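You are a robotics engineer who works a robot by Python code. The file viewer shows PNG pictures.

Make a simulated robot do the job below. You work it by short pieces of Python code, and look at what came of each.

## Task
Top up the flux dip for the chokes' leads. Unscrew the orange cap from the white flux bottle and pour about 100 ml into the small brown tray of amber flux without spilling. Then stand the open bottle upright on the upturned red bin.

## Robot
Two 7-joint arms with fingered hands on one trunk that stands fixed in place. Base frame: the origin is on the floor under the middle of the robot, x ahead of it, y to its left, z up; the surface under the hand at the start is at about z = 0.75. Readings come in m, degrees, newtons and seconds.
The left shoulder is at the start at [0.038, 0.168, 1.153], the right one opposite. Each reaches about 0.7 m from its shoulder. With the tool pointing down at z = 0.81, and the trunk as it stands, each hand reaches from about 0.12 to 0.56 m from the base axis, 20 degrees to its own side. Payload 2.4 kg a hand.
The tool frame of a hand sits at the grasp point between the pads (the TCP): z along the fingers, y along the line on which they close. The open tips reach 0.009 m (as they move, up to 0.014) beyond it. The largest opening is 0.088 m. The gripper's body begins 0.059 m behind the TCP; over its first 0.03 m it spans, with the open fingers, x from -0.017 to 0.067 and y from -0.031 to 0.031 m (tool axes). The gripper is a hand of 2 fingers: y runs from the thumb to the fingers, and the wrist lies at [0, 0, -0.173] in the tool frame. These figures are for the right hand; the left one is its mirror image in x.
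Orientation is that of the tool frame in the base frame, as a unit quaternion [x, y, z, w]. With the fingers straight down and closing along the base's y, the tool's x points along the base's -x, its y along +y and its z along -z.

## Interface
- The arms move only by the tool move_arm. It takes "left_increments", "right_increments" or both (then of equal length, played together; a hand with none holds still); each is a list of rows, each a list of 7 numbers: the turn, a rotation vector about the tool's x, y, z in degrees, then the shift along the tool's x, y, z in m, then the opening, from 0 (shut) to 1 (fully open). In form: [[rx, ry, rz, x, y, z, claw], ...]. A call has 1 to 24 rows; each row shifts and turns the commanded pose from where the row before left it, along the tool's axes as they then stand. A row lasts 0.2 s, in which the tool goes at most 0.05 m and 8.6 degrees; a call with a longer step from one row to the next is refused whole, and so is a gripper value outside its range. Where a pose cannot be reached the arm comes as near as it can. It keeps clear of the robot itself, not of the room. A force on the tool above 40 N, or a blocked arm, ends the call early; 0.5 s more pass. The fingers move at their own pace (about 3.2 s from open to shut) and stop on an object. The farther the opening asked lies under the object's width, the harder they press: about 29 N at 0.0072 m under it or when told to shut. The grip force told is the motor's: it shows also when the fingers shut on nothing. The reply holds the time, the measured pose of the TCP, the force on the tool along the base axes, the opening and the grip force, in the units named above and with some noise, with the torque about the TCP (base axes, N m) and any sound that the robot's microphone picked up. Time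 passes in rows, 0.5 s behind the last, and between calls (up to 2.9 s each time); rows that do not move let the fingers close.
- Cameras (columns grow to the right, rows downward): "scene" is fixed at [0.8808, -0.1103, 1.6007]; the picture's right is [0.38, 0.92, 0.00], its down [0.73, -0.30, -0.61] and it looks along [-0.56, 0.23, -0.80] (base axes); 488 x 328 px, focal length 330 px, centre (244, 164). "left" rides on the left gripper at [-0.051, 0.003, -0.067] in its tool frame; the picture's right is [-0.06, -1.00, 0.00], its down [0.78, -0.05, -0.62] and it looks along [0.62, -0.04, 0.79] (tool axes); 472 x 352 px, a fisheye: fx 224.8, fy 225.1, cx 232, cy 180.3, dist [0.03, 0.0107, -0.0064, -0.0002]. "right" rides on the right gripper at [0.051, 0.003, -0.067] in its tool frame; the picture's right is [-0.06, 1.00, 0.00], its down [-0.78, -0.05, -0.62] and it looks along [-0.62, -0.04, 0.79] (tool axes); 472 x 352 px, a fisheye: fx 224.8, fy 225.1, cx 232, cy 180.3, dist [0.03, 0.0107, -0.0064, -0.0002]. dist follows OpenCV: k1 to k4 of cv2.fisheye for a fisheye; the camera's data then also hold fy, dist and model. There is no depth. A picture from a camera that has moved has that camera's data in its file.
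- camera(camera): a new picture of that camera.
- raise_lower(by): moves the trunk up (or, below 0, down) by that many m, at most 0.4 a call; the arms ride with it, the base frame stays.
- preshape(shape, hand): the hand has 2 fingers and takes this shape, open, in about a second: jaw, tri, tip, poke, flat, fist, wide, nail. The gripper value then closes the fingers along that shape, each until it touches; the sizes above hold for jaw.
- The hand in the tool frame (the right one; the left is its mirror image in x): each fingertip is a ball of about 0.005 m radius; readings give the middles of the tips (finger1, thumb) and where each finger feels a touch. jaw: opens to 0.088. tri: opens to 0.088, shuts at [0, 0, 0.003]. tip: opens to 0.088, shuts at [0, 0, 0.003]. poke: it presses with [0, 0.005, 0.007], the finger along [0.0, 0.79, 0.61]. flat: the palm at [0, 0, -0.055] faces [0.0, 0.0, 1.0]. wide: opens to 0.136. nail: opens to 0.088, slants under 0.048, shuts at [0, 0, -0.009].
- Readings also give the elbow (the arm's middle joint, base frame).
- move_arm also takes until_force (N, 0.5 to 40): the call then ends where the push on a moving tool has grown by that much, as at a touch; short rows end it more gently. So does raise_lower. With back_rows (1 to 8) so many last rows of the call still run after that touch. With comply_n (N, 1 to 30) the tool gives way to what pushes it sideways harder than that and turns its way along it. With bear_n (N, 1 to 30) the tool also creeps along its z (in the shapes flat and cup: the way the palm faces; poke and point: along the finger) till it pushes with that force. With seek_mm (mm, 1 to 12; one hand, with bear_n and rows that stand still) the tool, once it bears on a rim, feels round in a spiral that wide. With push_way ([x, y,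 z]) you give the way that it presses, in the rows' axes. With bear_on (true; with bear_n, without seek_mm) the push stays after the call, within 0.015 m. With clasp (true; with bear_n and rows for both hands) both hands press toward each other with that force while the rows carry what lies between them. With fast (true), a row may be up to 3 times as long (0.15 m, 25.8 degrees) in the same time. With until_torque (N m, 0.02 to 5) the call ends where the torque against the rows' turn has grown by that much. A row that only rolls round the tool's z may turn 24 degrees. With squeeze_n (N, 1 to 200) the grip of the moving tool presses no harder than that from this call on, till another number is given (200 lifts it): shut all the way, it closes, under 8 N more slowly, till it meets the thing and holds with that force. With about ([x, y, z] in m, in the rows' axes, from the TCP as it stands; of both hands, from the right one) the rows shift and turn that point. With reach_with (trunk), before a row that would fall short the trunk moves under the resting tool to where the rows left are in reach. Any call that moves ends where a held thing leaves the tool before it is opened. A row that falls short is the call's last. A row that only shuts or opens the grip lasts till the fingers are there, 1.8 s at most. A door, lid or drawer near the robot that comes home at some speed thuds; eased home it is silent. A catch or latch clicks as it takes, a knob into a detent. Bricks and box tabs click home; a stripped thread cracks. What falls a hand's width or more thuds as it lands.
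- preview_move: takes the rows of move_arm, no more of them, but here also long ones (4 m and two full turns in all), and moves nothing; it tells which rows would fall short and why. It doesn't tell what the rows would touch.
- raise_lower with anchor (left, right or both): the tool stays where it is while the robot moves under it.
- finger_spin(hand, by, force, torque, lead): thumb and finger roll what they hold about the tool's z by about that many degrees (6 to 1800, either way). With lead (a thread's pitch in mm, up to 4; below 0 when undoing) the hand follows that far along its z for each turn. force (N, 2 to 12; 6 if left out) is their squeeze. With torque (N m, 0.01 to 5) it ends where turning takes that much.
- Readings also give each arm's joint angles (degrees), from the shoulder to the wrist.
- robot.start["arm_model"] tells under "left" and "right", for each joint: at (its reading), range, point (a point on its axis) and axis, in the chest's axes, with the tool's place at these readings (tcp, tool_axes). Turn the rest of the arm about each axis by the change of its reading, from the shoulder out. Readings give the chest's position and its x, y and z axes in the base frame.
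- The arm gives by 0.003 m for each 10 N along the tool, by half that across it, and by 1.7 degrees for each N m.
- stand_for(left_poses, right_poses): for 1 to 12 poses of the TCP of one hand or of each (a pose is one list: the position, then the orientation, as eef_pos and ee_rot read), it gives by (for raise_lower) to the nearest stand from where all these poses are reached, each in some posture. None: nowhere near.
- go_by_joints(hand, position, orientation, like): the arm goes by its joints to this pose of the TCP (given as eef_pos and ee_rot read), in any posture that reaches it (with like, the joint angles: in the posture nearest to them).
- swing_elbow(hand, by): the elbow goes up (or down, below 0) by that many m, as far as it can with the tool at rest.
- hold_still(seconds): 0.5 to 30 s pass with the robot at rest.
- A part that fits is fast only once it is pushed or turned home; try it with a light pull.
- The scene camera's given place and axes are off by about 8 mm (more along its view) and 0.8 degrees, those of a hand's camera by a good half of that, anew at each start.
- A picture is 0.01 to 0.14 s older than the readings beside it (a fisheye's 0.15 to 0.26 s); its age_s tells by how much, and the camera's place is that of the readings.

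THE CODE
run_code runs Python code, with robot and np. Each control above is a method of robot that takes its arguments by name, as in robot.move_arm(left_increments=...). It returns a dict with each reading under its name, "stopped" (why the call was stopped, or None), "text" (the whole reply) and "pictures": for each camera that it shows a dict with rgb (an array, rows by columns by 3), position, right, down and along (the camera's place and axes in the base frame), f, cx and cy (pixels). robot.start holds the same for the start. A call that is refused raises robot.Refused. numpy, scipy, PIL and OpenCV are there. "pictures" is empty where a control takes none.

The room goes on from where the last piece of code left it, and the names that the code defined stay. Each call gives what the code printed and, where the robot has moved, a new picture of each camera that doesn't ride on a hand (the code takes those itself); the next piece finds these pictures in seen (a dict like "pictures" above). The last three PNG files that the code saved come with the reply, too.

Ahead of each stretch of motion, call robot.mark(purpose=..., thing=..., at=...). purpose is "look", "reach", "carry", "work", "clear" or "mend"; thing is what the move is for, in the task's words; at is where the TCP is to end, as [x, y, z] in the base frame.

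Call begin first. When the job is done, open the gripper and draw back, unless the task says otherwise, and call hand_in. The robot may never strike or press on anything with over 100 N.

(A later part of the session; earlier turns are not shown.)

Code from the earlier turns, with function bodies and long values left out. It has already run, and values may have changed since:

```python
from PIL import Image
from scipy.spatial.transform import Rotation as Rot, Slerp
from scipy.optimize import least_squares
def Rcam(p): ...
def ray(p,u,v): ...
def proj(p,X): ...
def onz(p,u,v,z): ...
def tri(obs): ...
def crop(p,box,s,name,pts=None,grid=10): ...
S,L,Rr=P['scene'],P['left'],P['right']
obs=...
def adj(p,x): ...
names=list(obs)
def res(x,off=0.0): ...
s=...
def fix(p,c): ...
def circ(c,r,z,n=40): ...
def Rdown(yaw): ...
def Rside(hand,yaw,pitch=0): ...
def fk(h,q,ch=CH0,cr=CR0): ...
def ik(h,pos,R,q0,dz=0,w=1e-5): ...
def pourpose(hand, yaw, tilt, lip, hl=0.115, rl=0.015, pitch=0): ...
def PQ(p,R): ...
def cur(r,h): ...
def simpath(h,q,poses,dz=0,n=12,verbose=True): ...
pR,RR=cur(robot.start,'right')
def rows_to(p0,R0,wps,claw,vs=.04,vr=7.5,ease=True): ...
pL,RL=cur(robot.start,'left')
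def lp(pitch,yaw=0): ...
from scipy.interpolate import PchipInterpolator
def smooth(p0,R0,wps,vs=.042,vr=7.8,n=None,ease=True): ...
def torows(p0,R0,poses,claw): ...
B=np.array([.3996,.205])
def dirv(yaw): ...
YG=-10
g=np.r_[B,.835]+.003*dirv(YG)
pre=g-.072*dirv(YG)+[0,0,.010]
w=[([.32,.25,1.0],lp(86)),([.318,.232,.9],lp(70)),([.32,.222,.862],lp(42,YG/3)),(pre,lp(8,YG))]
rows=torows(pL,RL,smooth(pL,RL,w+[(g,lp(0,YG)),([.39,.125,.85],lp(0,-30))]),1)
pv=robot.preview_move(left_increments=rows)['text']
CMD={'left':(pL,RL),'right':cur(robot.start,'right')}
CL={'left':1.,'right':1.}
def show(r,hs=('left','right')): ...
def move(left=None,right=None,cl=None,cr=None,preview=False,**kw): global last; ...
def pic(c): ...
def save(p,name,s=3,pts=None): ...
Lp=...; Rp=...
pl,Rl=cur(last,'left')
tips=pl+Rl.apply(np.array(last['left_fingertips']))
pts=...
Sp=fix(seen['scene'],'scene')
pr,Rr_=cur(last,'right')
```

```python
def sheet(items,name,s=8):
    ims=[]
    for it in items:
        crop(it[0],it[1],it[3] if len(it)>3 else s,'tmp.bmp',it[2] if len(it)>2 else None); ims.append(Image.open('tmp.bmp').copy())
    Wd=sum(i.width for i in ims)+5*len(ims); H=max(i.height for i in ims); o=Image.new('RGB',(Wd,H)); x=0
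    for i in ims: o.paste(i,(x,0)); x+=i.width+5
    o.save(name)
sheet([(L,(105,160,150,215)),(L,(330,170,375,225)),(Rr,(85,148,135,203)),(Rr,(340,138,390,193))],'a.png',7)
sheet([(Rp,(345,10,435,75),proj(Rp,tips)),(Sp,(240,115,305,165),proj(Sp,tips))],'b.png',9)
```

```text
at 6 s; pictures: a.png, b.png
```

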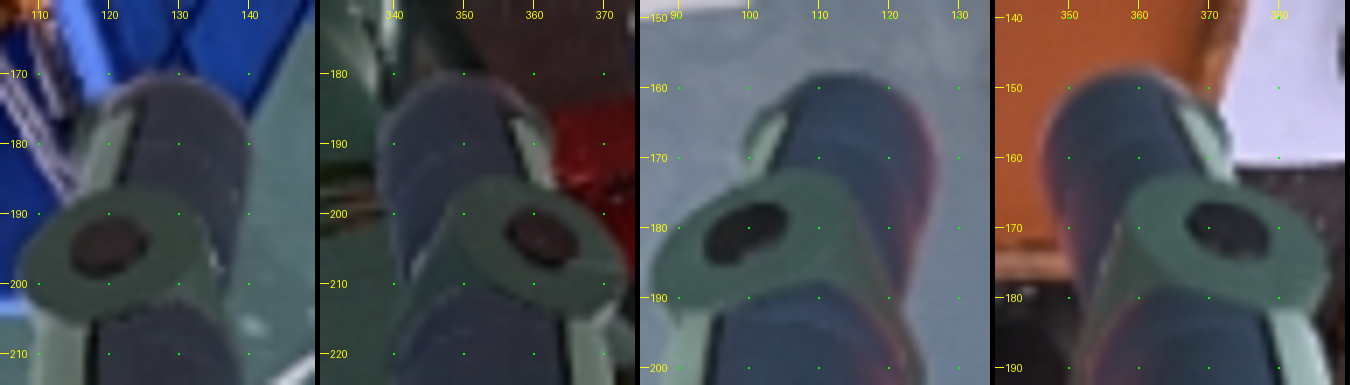

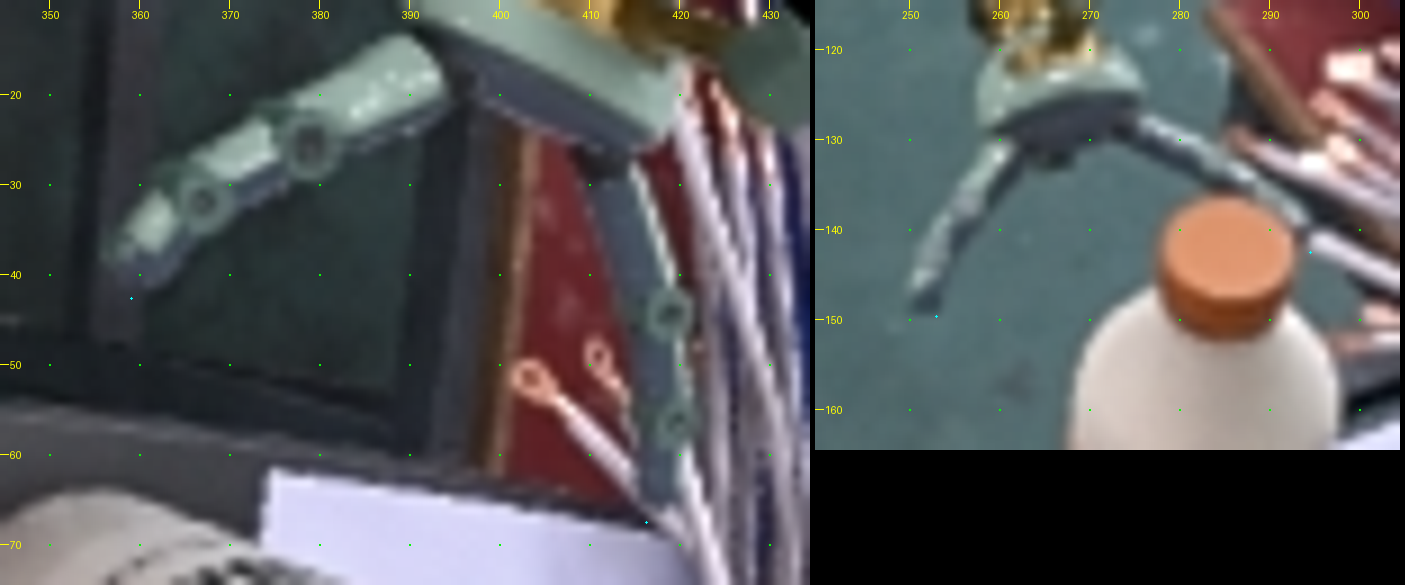

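```python
def chest(r): return np.array(r['chest position']),np.array(r['chest axes']).T
for h in('left','right'):
    p,R,_=fk(h,last[h+'_joint angles'],*chest(last)); print(h,'fk-meas',p-cur(last,h)[0])
Lraw=robot.camera(camera='left')['pictures']['left']; Rraw=robot.camera(camera='right')['pictures']['right']
rr=robot.camera(camera='left'); print(rr['text'])
print(Lraw['position'],rr['pictures']['left']['position'],Rl.inv().apply(Lraw['position']-pl),RL.inv().apply(L['position']-pL))
# bottle edge points in the left picture
def edge(p,a,b):
    from scipy.ndimage import map_coordinates,gaussian_filter1d
    a=np.array(a,float);b=np.array(b,float);n=int(np.linalg.norm(b-a)*8);t=np.linspace(0,1,n);X=a+(b-a)*t[:,None]
    v=np.array([map_coordinates(p['rgb'][...,c].astype(float),[X[:,1],X[:,0]],order=1) for c in range(3)])
    gq=np.linalg.norm(gaussian_filter1d(v,5,axis=1,order=1),axis=0); return X[np.argmax(gq)]
E=[edge(Lraw,(168,y),(178,y)) for y in(60,70,76,99)]+[edge(Lraw,(x-4,y),(x+4,y)) for x,y in[(307,70),(305,80),(298,108),(295,120),(292,132),(289,144)]]
print(np.round(E,1))
PICS={'S':(S,'scene'),'R':(Rr,'right'),'L':(L,'left'),'L1':(Lraw,'left'),'R1':(Rraw,'right')}
obs['bnl']['L1']=(439.5,116.5); obs['bfl']['L1']=(325,41.3); obs['pd']['L1']=(184,247.7); obs['pc']['L1']=(417.7,205)
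tipobs=[('L',pL+RL.apply([0,.049,.003]),(128.2,182)),('L',pL+RL.apply([0,-.0497,.003]),(349.7,191.8)),
('R',pR+RR.apply([0,.0495,.0035]),(358.5,159.7)),('R',pR+RR.apply([0,-.0497,.003]),(114.5,170.5)),
('L1',tips[0],(92,193)),('L1',tips[1],(381.5,206.5))]
ci={'scene':0,'right':1,'left':2}; pk=['R','L','L1']
def camx(k,x,kin=True):
    p,c=PICS[k]; q=adj(p,x[6*ci[c]:6*ci[c]+6]); q['cx']=p['cx']-.5;q['cy']=p['cy']-.5
    kk='R' if k=='R1' else k
    if kin and kk in pk: q['position']=q['position']+x[18+3*pk.index(kk):21+3*pk.index(kk)]
    return q
def res2(x):
    X=x[28:].reshape(-1,3); r=[]; cs={k:camx(k,x) for k in PICS}
    for n,Xi in zip(names,X):
        for c,uv in obs[n].items(): r+=list((proj(cs[c],Xi)[0]-np.array(uv))/(1.2 if n[0]=='t' else .6))
        if n[0]=='p': r.append((Xi[2]-X[5,2])/.001)
        if n[0]=='b': r.append((Xi[2]-X[1,2])/.001)
    r.append((X[5,2]-.751)/.004)
    for k,Xt,uv in tipobs: r+=list((proj(camx(k,x,False),Xt)[0]-uv)/2.)
    tt=tips[1]+x[24:27]
    r+=list((proj(cs['S'],tt)[0]-[251.7,147.3])/.7)+list((proj(cs['R1'],tt)[0]-[359,39.5])/1.)
    for u,v in E:
        o,d=ray(cs['L1'],u,v); d=d[:2]/np.linalg.norm(d[:2]); e=X[0,:2]-o[:2]; r.append((abs(d[0]*e[1]-d[1]*e[0])-x[27])/.0005)
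    for k,u,v in [('R',360,112.3),('R',385,77.3),('S',297.4,160),('S',268,162),('S',266.3,182),('S',293.5,180)]:
        o,d=ray(cs[k],u,v); d=d[:2]/np.linalg.norm(d[:2]); e=X[0,:2]-o[:2]; r.append((abs(d[0]*e[1]-d[1]*e[0])-x[27])/.001)
    r+=list(x[:3]/[.005,.005,.009])+list(x[3:6]/np.radians(.5))
    for i in(6,12): r+=list(x[i:i+3]/.003)+list(x[i+3:i+6]/np.radians(.35))
    r+=list(x[18:27]/.002)
    return np.array(r)
s2=least_squares(res2,np.r_[s.x[:18],np.zeros(9),.039,s.x[18:]],x_scale=.003)
print(s2.cost); print(s2.x[:18].reshape(3,6)); print(s2.x[18:27].reshape(3,3),'R',s2.x[27])
for n,X in zip(names,s2.x[28:].reshape(-1,3)): print(n,X)
```

```text
left fk-meas [-0.0034 -0.0017  0.001 ]
right fk-meas [-0.0038 -0.0021  0.0003]
taken
[0.2724 0.229  0.9083] [0.2724 0.229  0.9083] [-0.0508  0.0026 -0.0668] [-0.0489  0.0034 -0.0687]
[[172.3  60. ]
 [172.8  70. ]
 [173.1  76. ]
 [174.6  99. ]
 [307.6  70. ]
 [305.4  80. ]
 [298.7 108. ]
 [296.  120. ]
 [292.7 132. ]
 [289.4 144. ]]
24.567149639492023
[[ 0.0003  0.0011  0.0059 -0.0021  0.0019  0.0092]
 [-0.002   0.0031  0.0025  0.003   0.0003 -0.0095]
 [-0.0042 -0.0073 -0.0059  0.0053 -0.003   0.0023]]
[[ 0.0001 -0.0003 -0.0003]
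 [ 0.0004 -0.0011  0.0005]
 [-0.0004  0.0014 -0.0004]] R 0.03982502417461774
cap [0.4067 0.2051 0.9528]
bnr [ 0.3804 -0.1281  0.8635]
bnl [0.3825 0.0208 0.8634]
bfr [ 0.6169 -0.1323  0.8637]
bfl [0.6191 0.0181 0.8635]
pa [ 0.3637 -0.211   0.7532]
pb [ 0.6351 -0.2082  0.753 ]
pc [ 0.3605 -0.0216  0.7531]
pd [0.3579 0.2497 0.7538]
tnr [0.4648 0.0501 0.8207]
tfr [0.5986 0.0502 0.8227]
at 6 s; pictures: none, as the robot has not moved
```

```python
CA={c:s2.x[6*i:6*i+6] for c,i in ci.items()}
B=np.array([.4055,.2045])
CMD['left']=(cur(last,'left')[0],CMD['left'][1])
g=np.r_[B,.836]+.003*dirv(YG)
ps=smooth(*CMD['left'],[(g,lp(0,YG))],vs=.022)
print(move(left=ps,preview=True))
robot.mark(purpose='reach',thing='white flux bottle',at=[float(x) for x in g])
r=move(left=ps,cl=np.linspace(.86,.76,len(ps))); show(r)
Lp=pic('left'); Rp=pic('right'); Sp=pic('scene')
pl,Rl=cur(last,'left'); tips=pl+Rl.apply(np.array(last['left_fingertips']))
pts=np.vstack([circ(B,.0398,.753,60),circ(B,.0398,.88,60),circ(B,.0398,.836,60),tips])
save(Lp,'a.png',3,proj(Lp,pts))
sheet([(Rp,(320,30,440,145),proj(Rp,pts),6),(Sp,(240,120,320,205),proj(Sp,pts),8)],'b.png')
print(last['left_fingertips'],Rl.inv().apply(np.r_[B,.836]-pl))
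```

```text
every row is in reach
left fingertips at the last pose, as now bent (base frame): [[0.415, 0.268, 0.835], [0.391, 0.142, 0.835]]
t 7.6 stopped: None
  left [0.4084, 0.2054, 0.8335] [0.064, 0.705, -0.061, 0.704] F [-0.1, -0.6, -0.1] T [0.01, 0.02, -0.01] w 0.1043 g 0.0 
     q [-11.8, 10.3, 4.3, 98.6, -51.2, 14.3, 151.5] el [-0.0054, 0.2175, 0.8906]
  right [0.3565, -0.0374, 1.1246] [0.001, 1.0, -0.001, -0.001] F [0.3, 0.1, -0.5] T [-0.02, -0.01, -0.03] w 0.0881 g 0.2 
     q [99.4, 23.9, -65.2, 101.8, 101.1, -115.3, -8.5] el [0.2918, -0.2527, 1.1889]
  > left joints allow a turn about the tool's z of : [260.0, -120.0]
[[-0.0005, 0.0573, -0.0012], [0.0008, -0.0572, -0.0023]] [-0.0025 -0.0014 -0.0027]
at 8 s; pictures: scene, a.png, b.png
```

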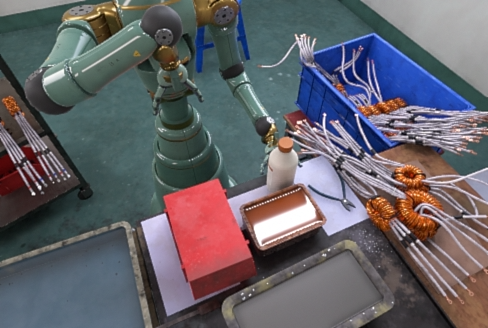

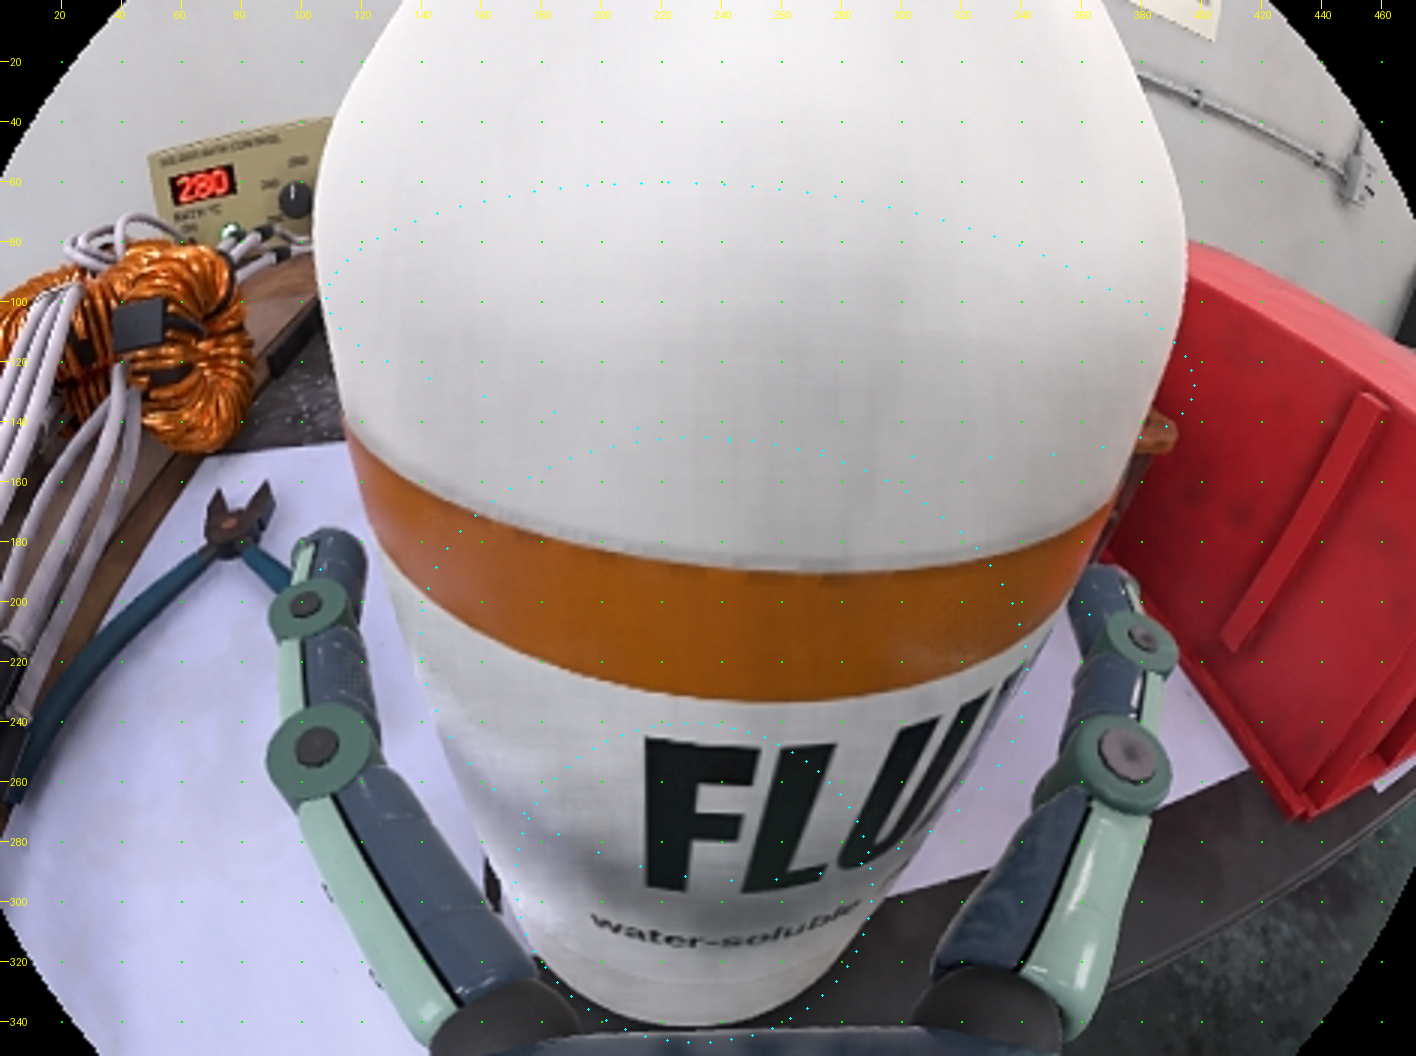

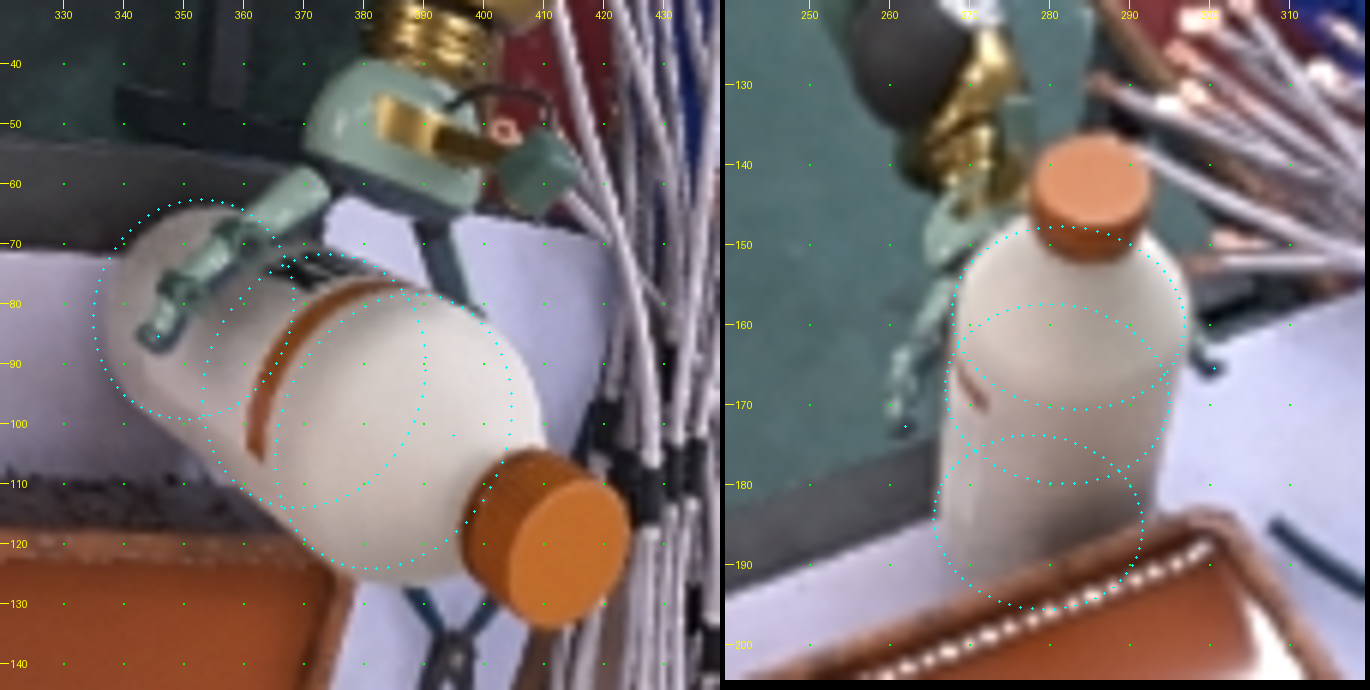

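```python
tare=robot.hold_still(seconds=3); show(tare)
p0,R0=CMD['left']
r=move(left=[(p0+.0015*dirv(YG),R0)]*2,cl=0.0); show(r); print(r['left_fingertips'])
Lp=pic('left'); Rp=pic('right'); Sp=pic('scene')
pl,Rl=cur(last,'left'); tips=pl+Rl.apply(np.array(last['left_fingertips']))
pts=np.vstack([circ(B,.0398,.753,60),circ(B,.0398,.885,60),circ(B,.0188,.9528,60),tips])
save(Lp,'a.png',3,proj(Lp,pts))
sheet([(Rp,(320,30,440,145),proj(Rp,pts),6),(Sp,(240,120,320,205),proj(Sp,pts),8)],'b.png')
```

```text
t 10.6 stopped: None
  left [0.4084, 0.2055, 0.8335] [0.063, 0.705, -0.06, 0.704] F [0.6, -0.7, 0.3] T [-0.01, -0.01, 0.04] w 0.1043 g 0.0 
     q [-11.8, 10.4, 4.3, 98.6, -51.3, 14.3, 151.5] el [-0.0054, 0.2175, 0.8906]
  right [0.3565, -0.0374, 1.1246] [0.001, 1.0, -0.001, -0.001] F [1.1, 0.1, 0.5] T [0.02, -0.01, -0.02] w 0.0881 g 0.0 
     q [99.4, 23.9, -65.2, 101.8, 101.1, -115.3, -8.5] el [0.2918, -0.2527, 1.1889]
  > left_mean force : [-0.02, -0.08, 0.16]
  > right_mean force : [-0.03, 0.0, -0.08]
t 11.5 stopped: None
  left [0.4086, 0.2045, 0.8321] [0.063, 0.705, -0.061, 0.704] F [-0.6, 0.6, 0.0] T [-0.03, 0.0, -0.01] w 0.0883 g 0.1 
     q [-11.7, 10.3, 4.1, 98.6, -51.3, 14.1, 151.5] el [-0.0076, 0.219, 0.8891]
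  right [0.3564, -0.0374, 1.1246] [0.001, 1.0, -0.001, -0.001] F [-0.4, 0.1, -0.3] T [0.0, 0.02, -0.01] w 0.0881 g 0.0 
     q [99.4, 23.9, -65.2, 101.8, 101.1, -115.3, -8.5] el [0.2918, -0.2527, 1.1889]
  > left joints allow a turn about the tool's z of : [260.0, -120.0]
[[0.0002, 0.0489, 0.0025], [0.0, -0.0486, 0.0034]]
at 12 s; pictures: scene, a.png, b.png
```

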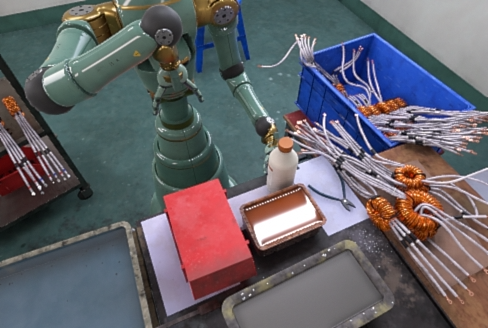

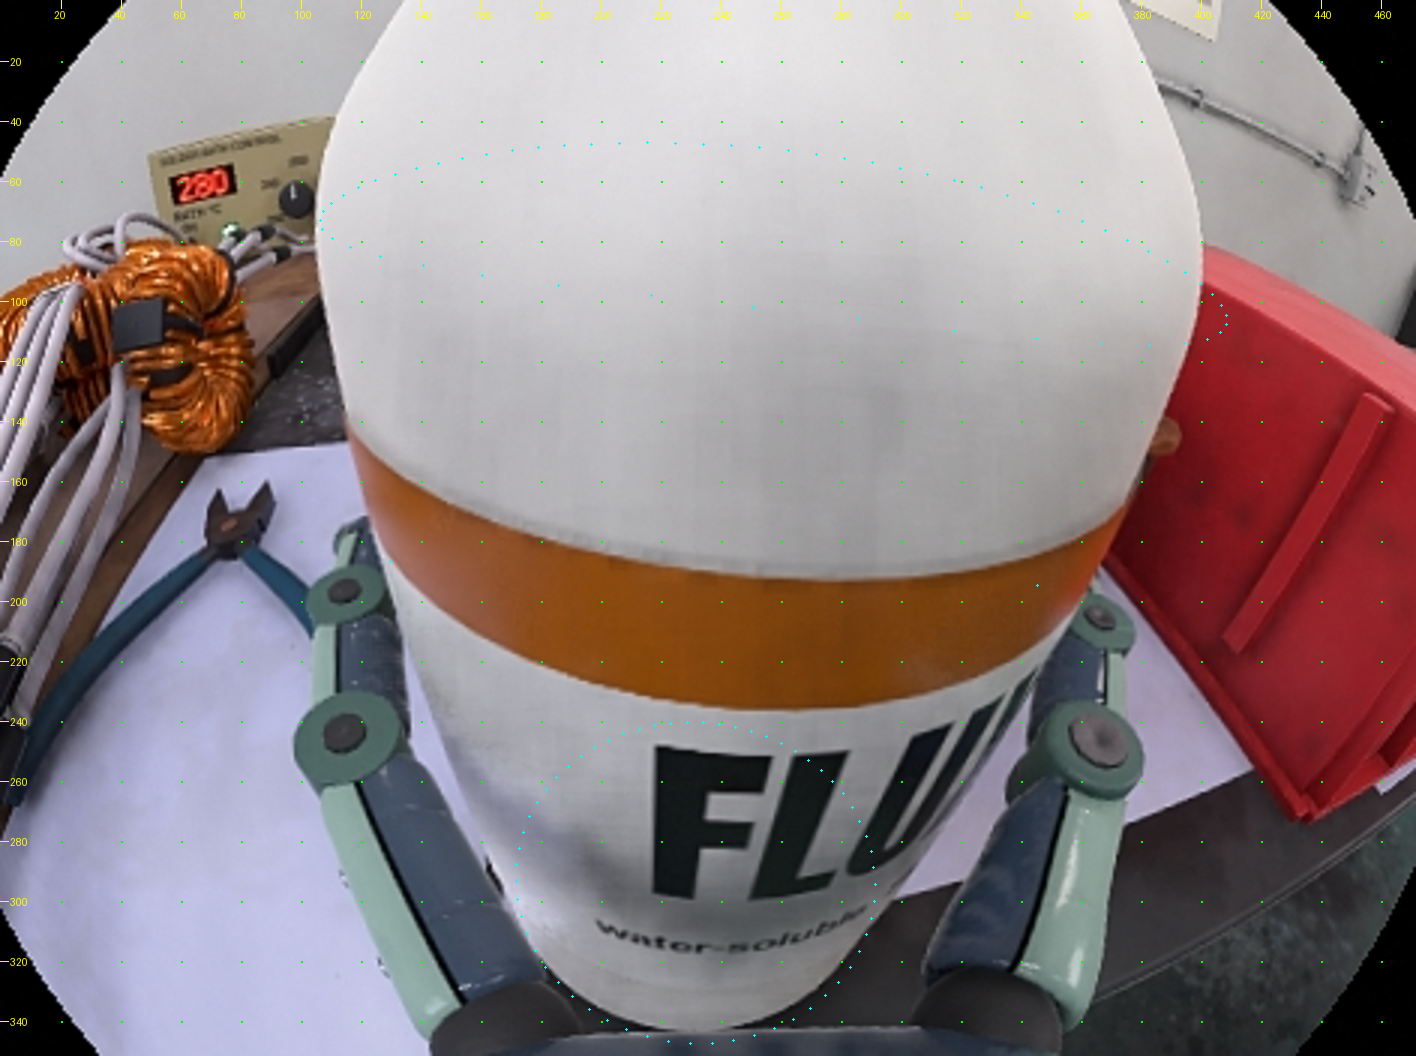

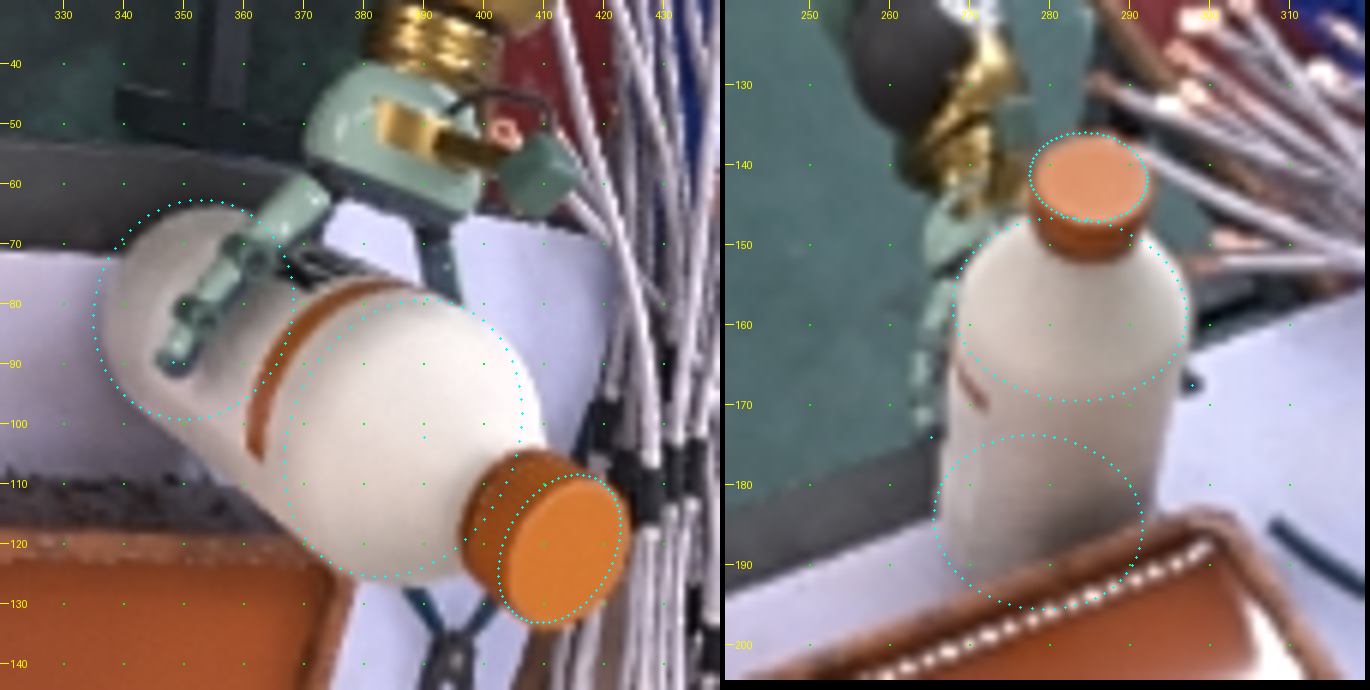

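```python
r=robot.move_arm(left_increments=[[0,0,0,0,0,0,0.]]*4); last=r; show(r); print(r['left_fingertips'])
Lp=pic('left'); Rp=pic('right'); Sp=pic('scene')
pl,Rl=cur(last,'left'); tips=pl+Rl.apply(np.array(last['left_fingertips']))
pts=np.vstack([circ(B,.0398,.753,60),circ(B,.0398,.885,60),circ(B,.0188,.9528,60),tips])
save(Lp,'a.png',3,proj(Lp,pts))
sheet([(Rp,(320,30,440,145),proj(Rp,pts),6),(Sp,(240,120,320,205),proj(Sp,pts),8)],'b.png')
```

```text
t 13.1 stopped: None
  left [0.4085, 0.2042, 0.8321] [0.062, 0.705, -0.061, 0.704] F [-1.0, -1.4, 0.5] T [-0.02, -0.01, 0.01] w 0.0686 g 29.6 
     q [-11.7, 10.3, 4.1, 98.6, -51.3, 14.1, 151.6] el [-0.0076, 0.219, 0.8891]
  right [0.3565, -0.0375, 1.1246] [0.001, 1.0, -0.001, -0.001] F [-0.7, 0.2, -0.2] T [-0.03, 0.0, 0.01] w 0.0881 g 0.0 
     q [99.4, 23.9, -65.2, 101.8, 101.1, -115.3, -8.5] el [0.2918, -0.2527, 1.1889]
  > left_mean force : [-0.26, -0.32, 0.25]
  > left_touch : [[-0.0001, 0.0412, 0.0034], [0.0002, -0.0349, 0.001]]
  > right_mean force : [-0.31, 0.45, 0.22]
  > left joints allow a turn about the tool's z of : [260.0, -120.0]
[[0.0002, 0.0431, 0.0025], [0.0, -0.0382, 0.0038]]
at 13 s; pictures: scene, a.png, b.png
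```

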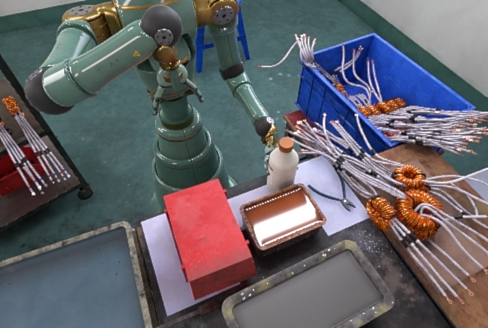

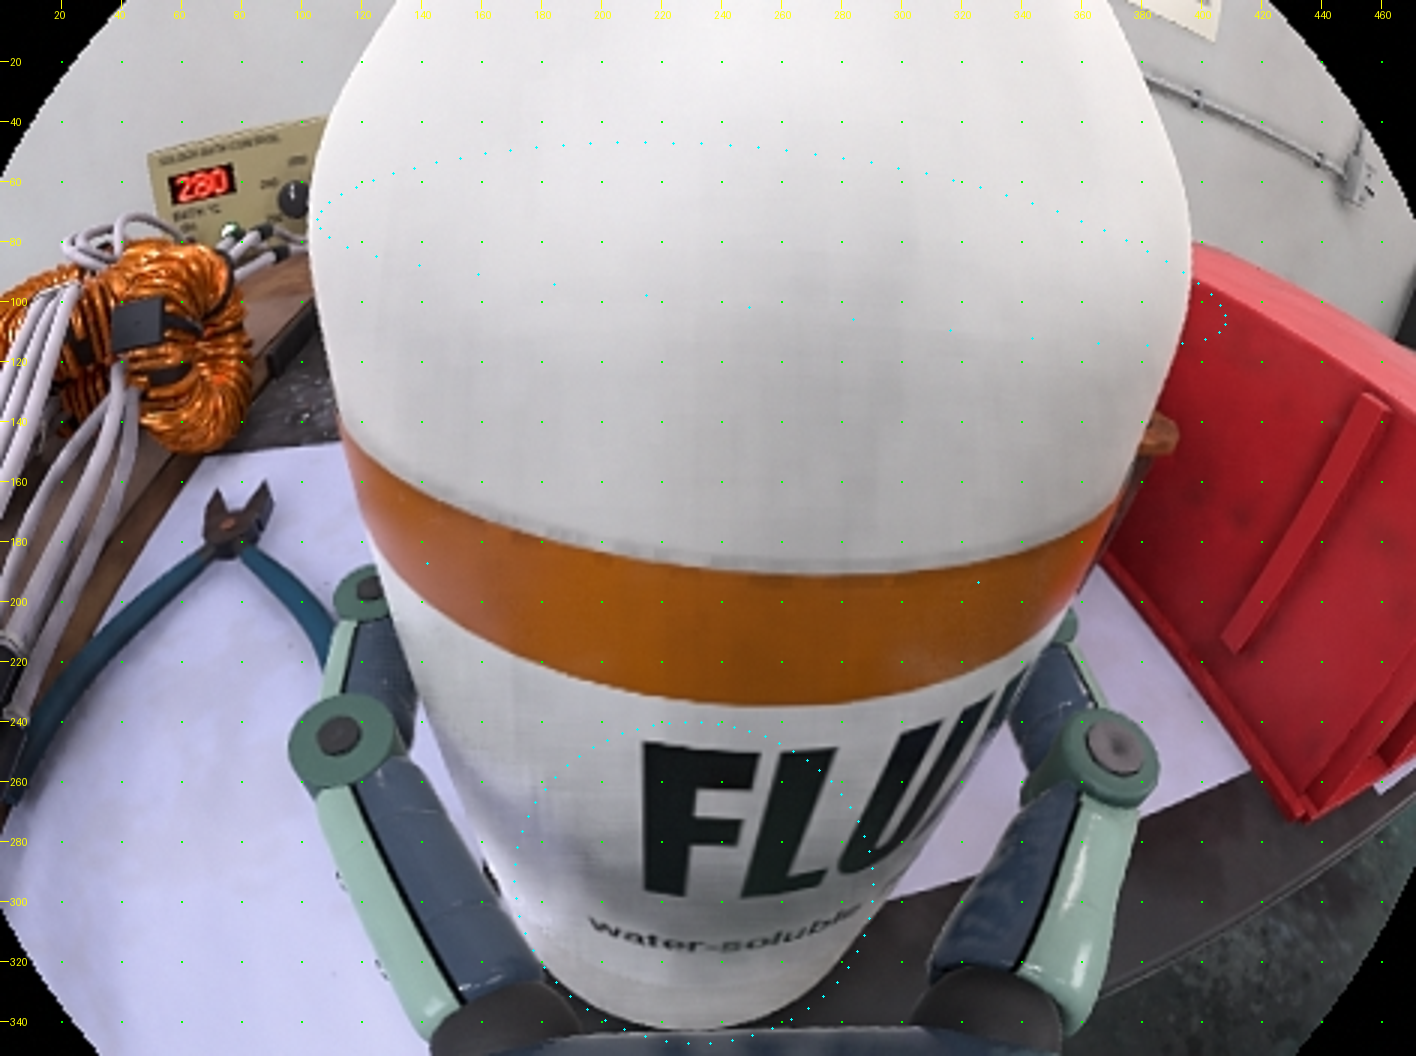

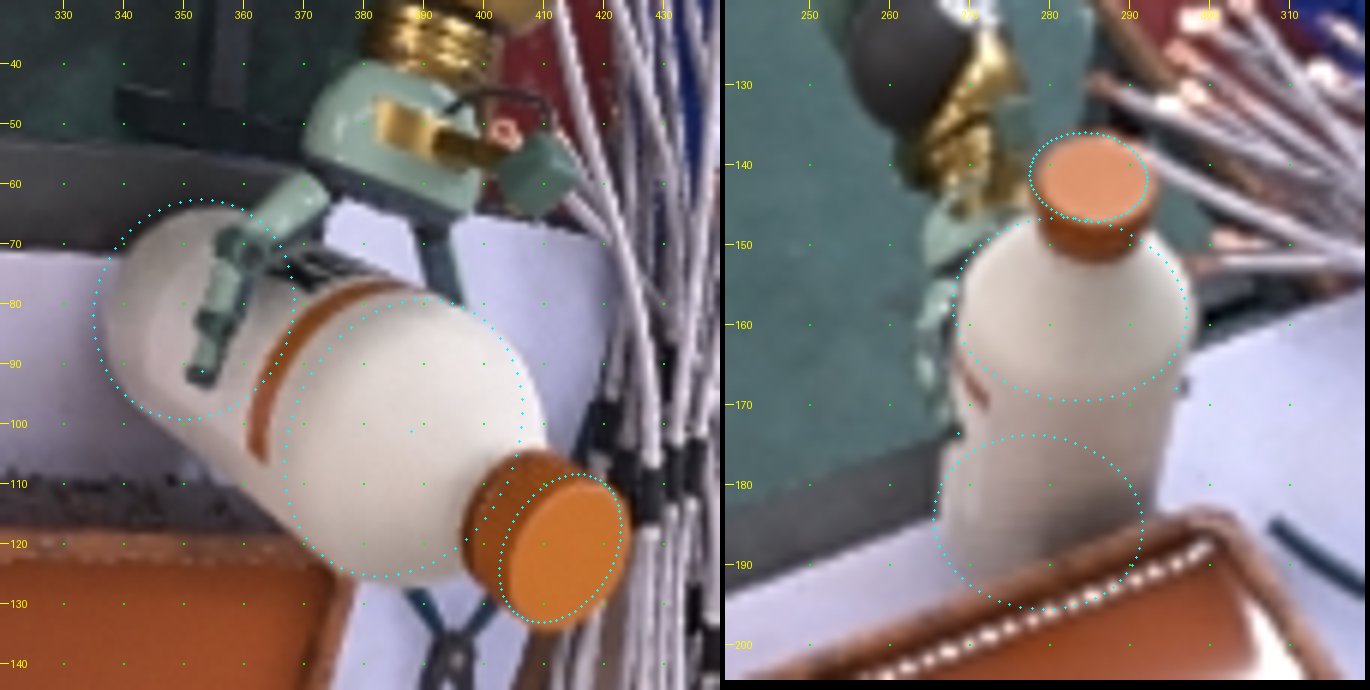

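```python
GR=cur(last,'left')  # grasp pose on the table
CMD['left']=(GR[0],CMD['left'][1]); CMD['right']=(cur(last,'right')[0],CMD['right'][1])
H=np.array([.395,.125,GR[0][2]+.012])
for yaw in(-150,-165,-180):
    print(yaw); simpath('right',last['right_joint angles'],[([.37,.04,1.08],Rdown(yaw/2)),([.393,.127,1.02],Rdown(yaw)),([.393,.127,.955],Rdown(yaw))])
n=22
lw=smooth(*CMD['left'],[(GR[0]+[0,0,.012],lp(0,YG)),(H,lp(0,-30))],n=10); lw+= [lw[-1]]*(n-10)
rw=smooth(*CMD['right'],[([.375,.045,1.085],Rdown(-80)),([.393,.127,1.02],Rdown(-160))],n=n)
print(move(left=lw,right=rw,preview=True))
```

```text
-150
   [0.37 0.04 1.08] [  99.   10.  -75.   90.   95. -106.   66.] err 0.0000 min|j6| 106 elbow [ 0.31 -0.19  1.18]
   [0.393 0.127 1.02 ] [ 95.  -8. -82.  66.  87. -98. 134.] err 0.0000 min|j6| 98 elbow [ 0.3  -0.1   1.16]
   [0.393 0.127 0.955] [ 88.  -8. -87.  67.  83. -91. 134.] err 0.0000 min|j6| 91 elbow [ 0.3  -0.11  1.13]
-165
   [0.37 0.04 1.08] [  99.   10.  -75.   90.   95. -106.   73.] err 0.0000 min|j6| 106 elbow [ 0.31 -0.19  1.18]
   [0.393 0.127 1.02 ] [ 95.  -8. -82.  66.  88. -97. 149.] err 0.0000 min|j6| 97 elbow [ 0.3  -0.1   1.16]
   [0.393 0.127 0.955] [ 88.  -8. -87.  67.  83. -91. 149.] err 0.0000 min|j6| 91 elbow [ 0.3  -0.11  1.13]
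-180
   [0.37 0.04 1.08] [  99.   11.  -76.   90.   95. -105.   81.] err 0.0000 min|j6| 105 elbow [ 0.31 -0.19  1.18]
   [0.393 0.127 1.02 ] [ 96.  -8. -83.  66.  89. -97. 164.] err 0.0000 min|j6| 97 elbow [ 0.3  -0.1   1.16]
   [0.393 0.127 0.955] [ 89.  -8. -88.  67.  84. -91. 164.] err 0.0000 min|j6| 91 elbow [ 0.3  -0.11  1.13]
every row is in reach
left fingertips at the last pose, as now bent (base frame): [[0.42, 0.161, 0.847], [0.381, 0.09, 0.847]]
right fingertips at the last pose, as now bent (base frame): [[0.407, 0.081, 1.017], [0.373, 0.174, 1.018]]
at 13 s; pictures: scene
```

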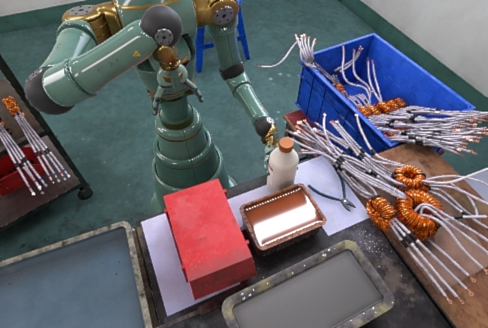

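```python
n=22
lw=[(GR[0]+[0,0,z],lp(0,YG)) for z in(.003,.008,.012)]
lw+=smooth(*lw[-1],[(H,lp(0,-30))],n=10); lw+= [lw[-1]]*(n-len(lw))
rw=smooth(*CMD['right'],[([.375,.045,1.08],Rdown(-86)),([.395,.127,1.005],Rdown(-172))],n=n)
pv=move(left=lw,right=rw,preview=True); print(pv)
if 'every row' in pv:
    robot.mark(purpose='reach',thing='orange cap',at=[.395,.127,.957])
    r=move(left=lw,right=rw,cr=np.linspace(1,.72,n)); show(r)
    Lp=pic('left'); Rp=pic('right'); Sp=pic('scene')
    capT=GR[1].inv().apply(np.array([.4075,.2075,.9528])-GR[0]); print(capT)
    pl,Rl=cur(last,'left'); cp=pl+Rl.apply(capT); print(cp)
    pr,Rr_=cur(last,'right'); rt=pr+Rr_.apply(np.array(last['right_fingertips']))
    pts=np.vstack([circ(cp,.0188,cp[2],40),rt])
    save(Rp,'a.png',3,proj(Rp,pts)); save(Lp,'b.png',2); crop(Sp,(200,60,330,230),6,'c.png',proj(Sp,pts))
```

```text
every row is in reach
left fingertips at the last pose, as now bent (base frame): [[0.421, 0.161, 0.847], [0.381, 0.09, 0.847]]
right fingertips at the last pose, as now bent (base frame): [[0.4, 0.079, 1.002], [0.386, 0.177, 1.003]]
t 18.7 stopped: None
  left [0.397, 0.1252, 0.8471] [0.184, 0.683, -0.185, 0.682] F [-0.4, 0.9, -3.3] T [-0.04, -0.01, 0.01] w 0.0685 g 28.7 
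     q [-8.9, 24.3, -13.4, 102.2, -42.8, 14.4, 151.9] el [0.0061, 0.2737, 0.9045]
  right [0.3921, 0.1293, 1.0057] [0.997, 0.071, 0.001, 0.001] F [-0.3, -0.6, -0.6] T [-0.03, 0.02, -0.02] w 0.064 g 0.1 
     q [107.4, -7.7, -102.1, 69.4, 107.1, -81.9, 156.4] el [0.2963, -0.1049, 1.2076]
  > left_touch : [[0.0003, 0.0418, 0.003], [0.0, -0.0347, 0.0011]]
  > left joints allow a turn about the tool's z of : [350.0, -110.0]
  > right joints allow a turn about the tool's z of : [20.0, -330.0]
[-0.1207  0.0032 -0.0017]
[0.3973 0.129  0.9678]
at 19 s; pictures: scene, a.png, b.png, c.png
```

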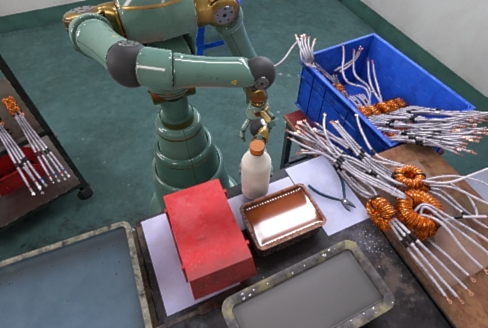

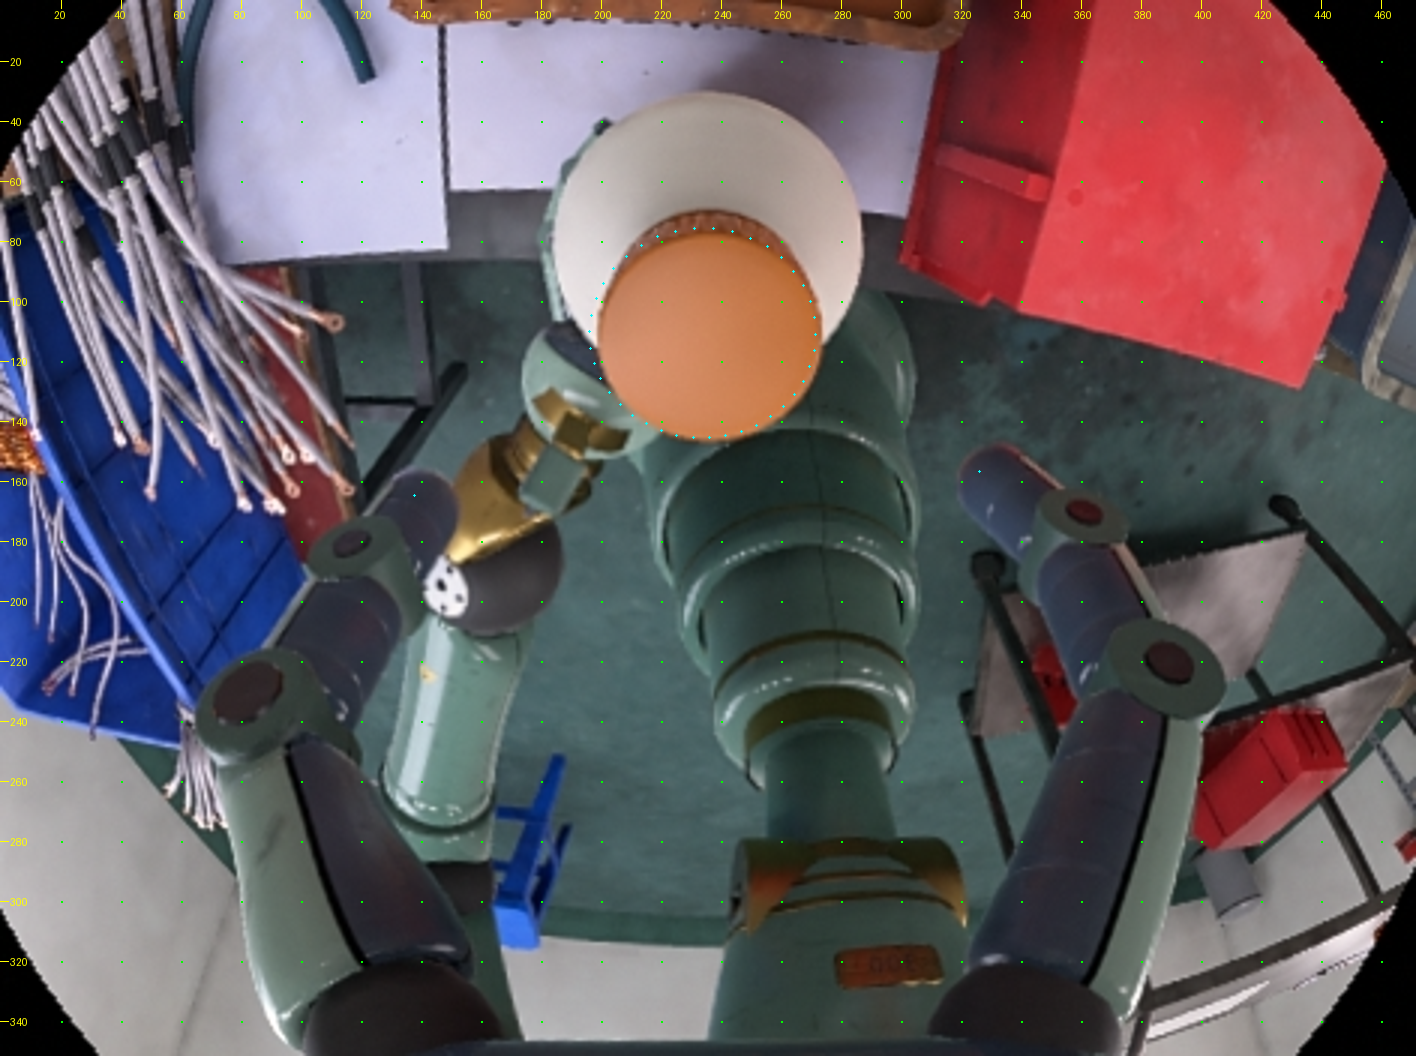

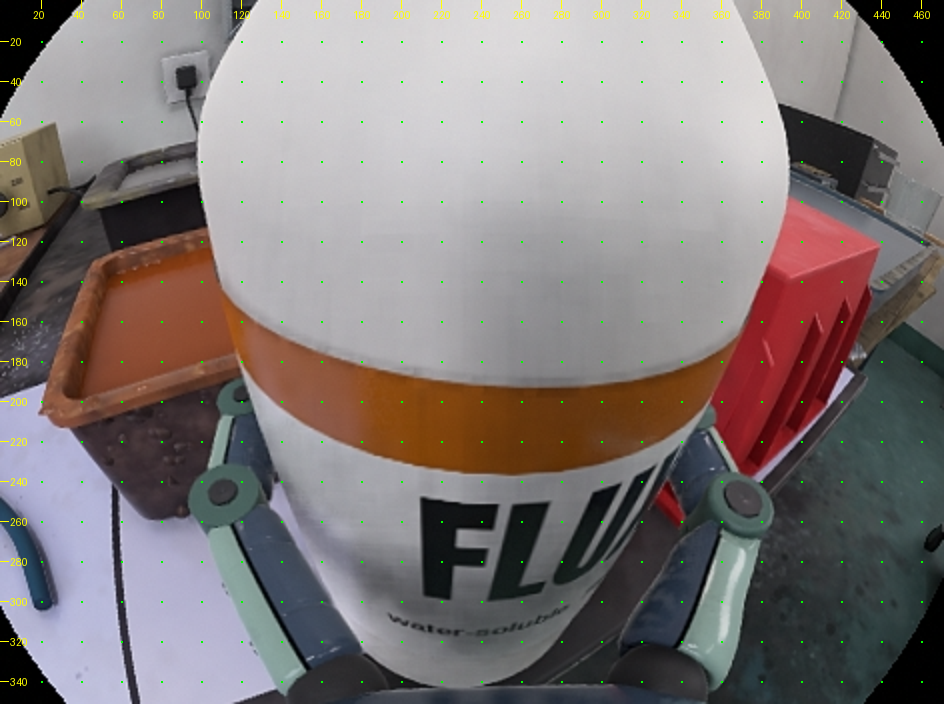

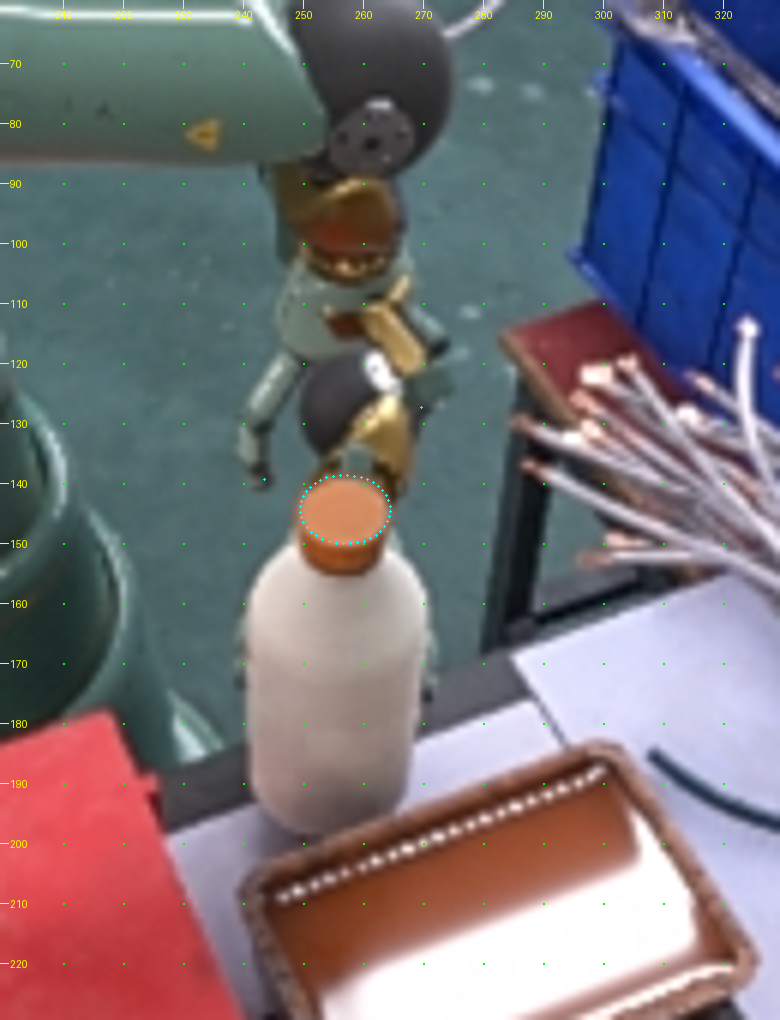

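```python
print(last['right_fingertips'])
def capfit(p,c0,z,r0=.0186,arc=(0,360),w=5):
    c=np.array(c0[:2])
    for it in range(2):
        pts=[]
        cc=proj(p,np.r_[c,z])[0]
        for a in np.radians(np.arange(*arc,10)):
            u=proj(p,np.r_[c+r0*np.array([np.cos(a),np.sin(a)]),z])[0]; d=(u-cc)/np.linalg.norm(u-cc)
            pts.append(onz(p,*edge(p,u-w*d,u+w*d),z)[:2])
        pts=np.array(pts); s=least_squares(lambda x:np.linalg.norm(pts-x[:2],axis=1)-x[2],np.r_[c,r0],loss='soft_l1',f_scale=.0003); c=s.x[:2]; r0=s.x[2]
    return s.x,np.std(s.fun)
cf,e=capfit(Rp,cp,cp[2],arc=(90,290)); print(cf,e)
CMD['right']=(cur(last,'right')[0],CMD['right'][1])
tgt=np.array([cf[0]+.0007,cf[1]+.0005,cp[2]-.006])
ps=smooth(*CMD['right'],[(tgt,Rdown(-172))],vs=.013)
r=move(right=ps,cr=np.linspace(.72,.6,len(ps))); show(r); print(r['right_fingertips'])
Rp=pic('right'); Sp=pic('scene')
pr,Rr_=cur(last,'right'); rt=pr+Rr_.apply(np.array(last['right_fingertips']))
pts=np.vstack([circ(cf,cf[2],cp[2],40),circ(cf,cf[2],cp[2]-.02,40),rt])
save(Rp,'a.png',3,proj(Rp,pts)); crop(Sp,(220,90,300,200),8,'c.png',proj(Sp,pts))
```

```text
[[-0.0004, 0.037, 0.0033], [0.0002, -0.038, 0.0026]]
[0.3972 0.1277 0.019 ] 0.000497983669048279
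t 20.1 stopped: None
  left [0.3969, 0.1253, 0.8471] [0.183, 0.683, -0.183, 0.683] F [0.6, 0.2, -3.4] T [-0.01, -0.01, 0.0] w 0.0685 g 28.9 
     q [-8.9, 24.3, -13.3, 102.2, -42.8, 14.5, 151.8] el [0.0061, 0.2737, 0.9045]
  right [0.4006, 0.1264, 0.9626] [0.998, 0.07, 0.001, 0.001] F [0.2, 0.3, -0.5] T [0.04, 0.02, 0.0] w 0.0521 g 0.1 
     q [103.3, -8.8, -106.9, 67.5, 105.5, -76.8, 155.1] el [0.2972, -0.102, 1.1856]
  > left_touch : [[0.0003, 0.0426, 0.0035], [-0.0005, -0.0346, 0.0014]]
  > right joints allow a turn about the tool's z of : [20.0, -320.0]
[[-0.0002, 0.0306, 0.004], [-0.0001, -0.0317, 0.0027]]
at 20 s; pictures: scene, a.png, c.png
```

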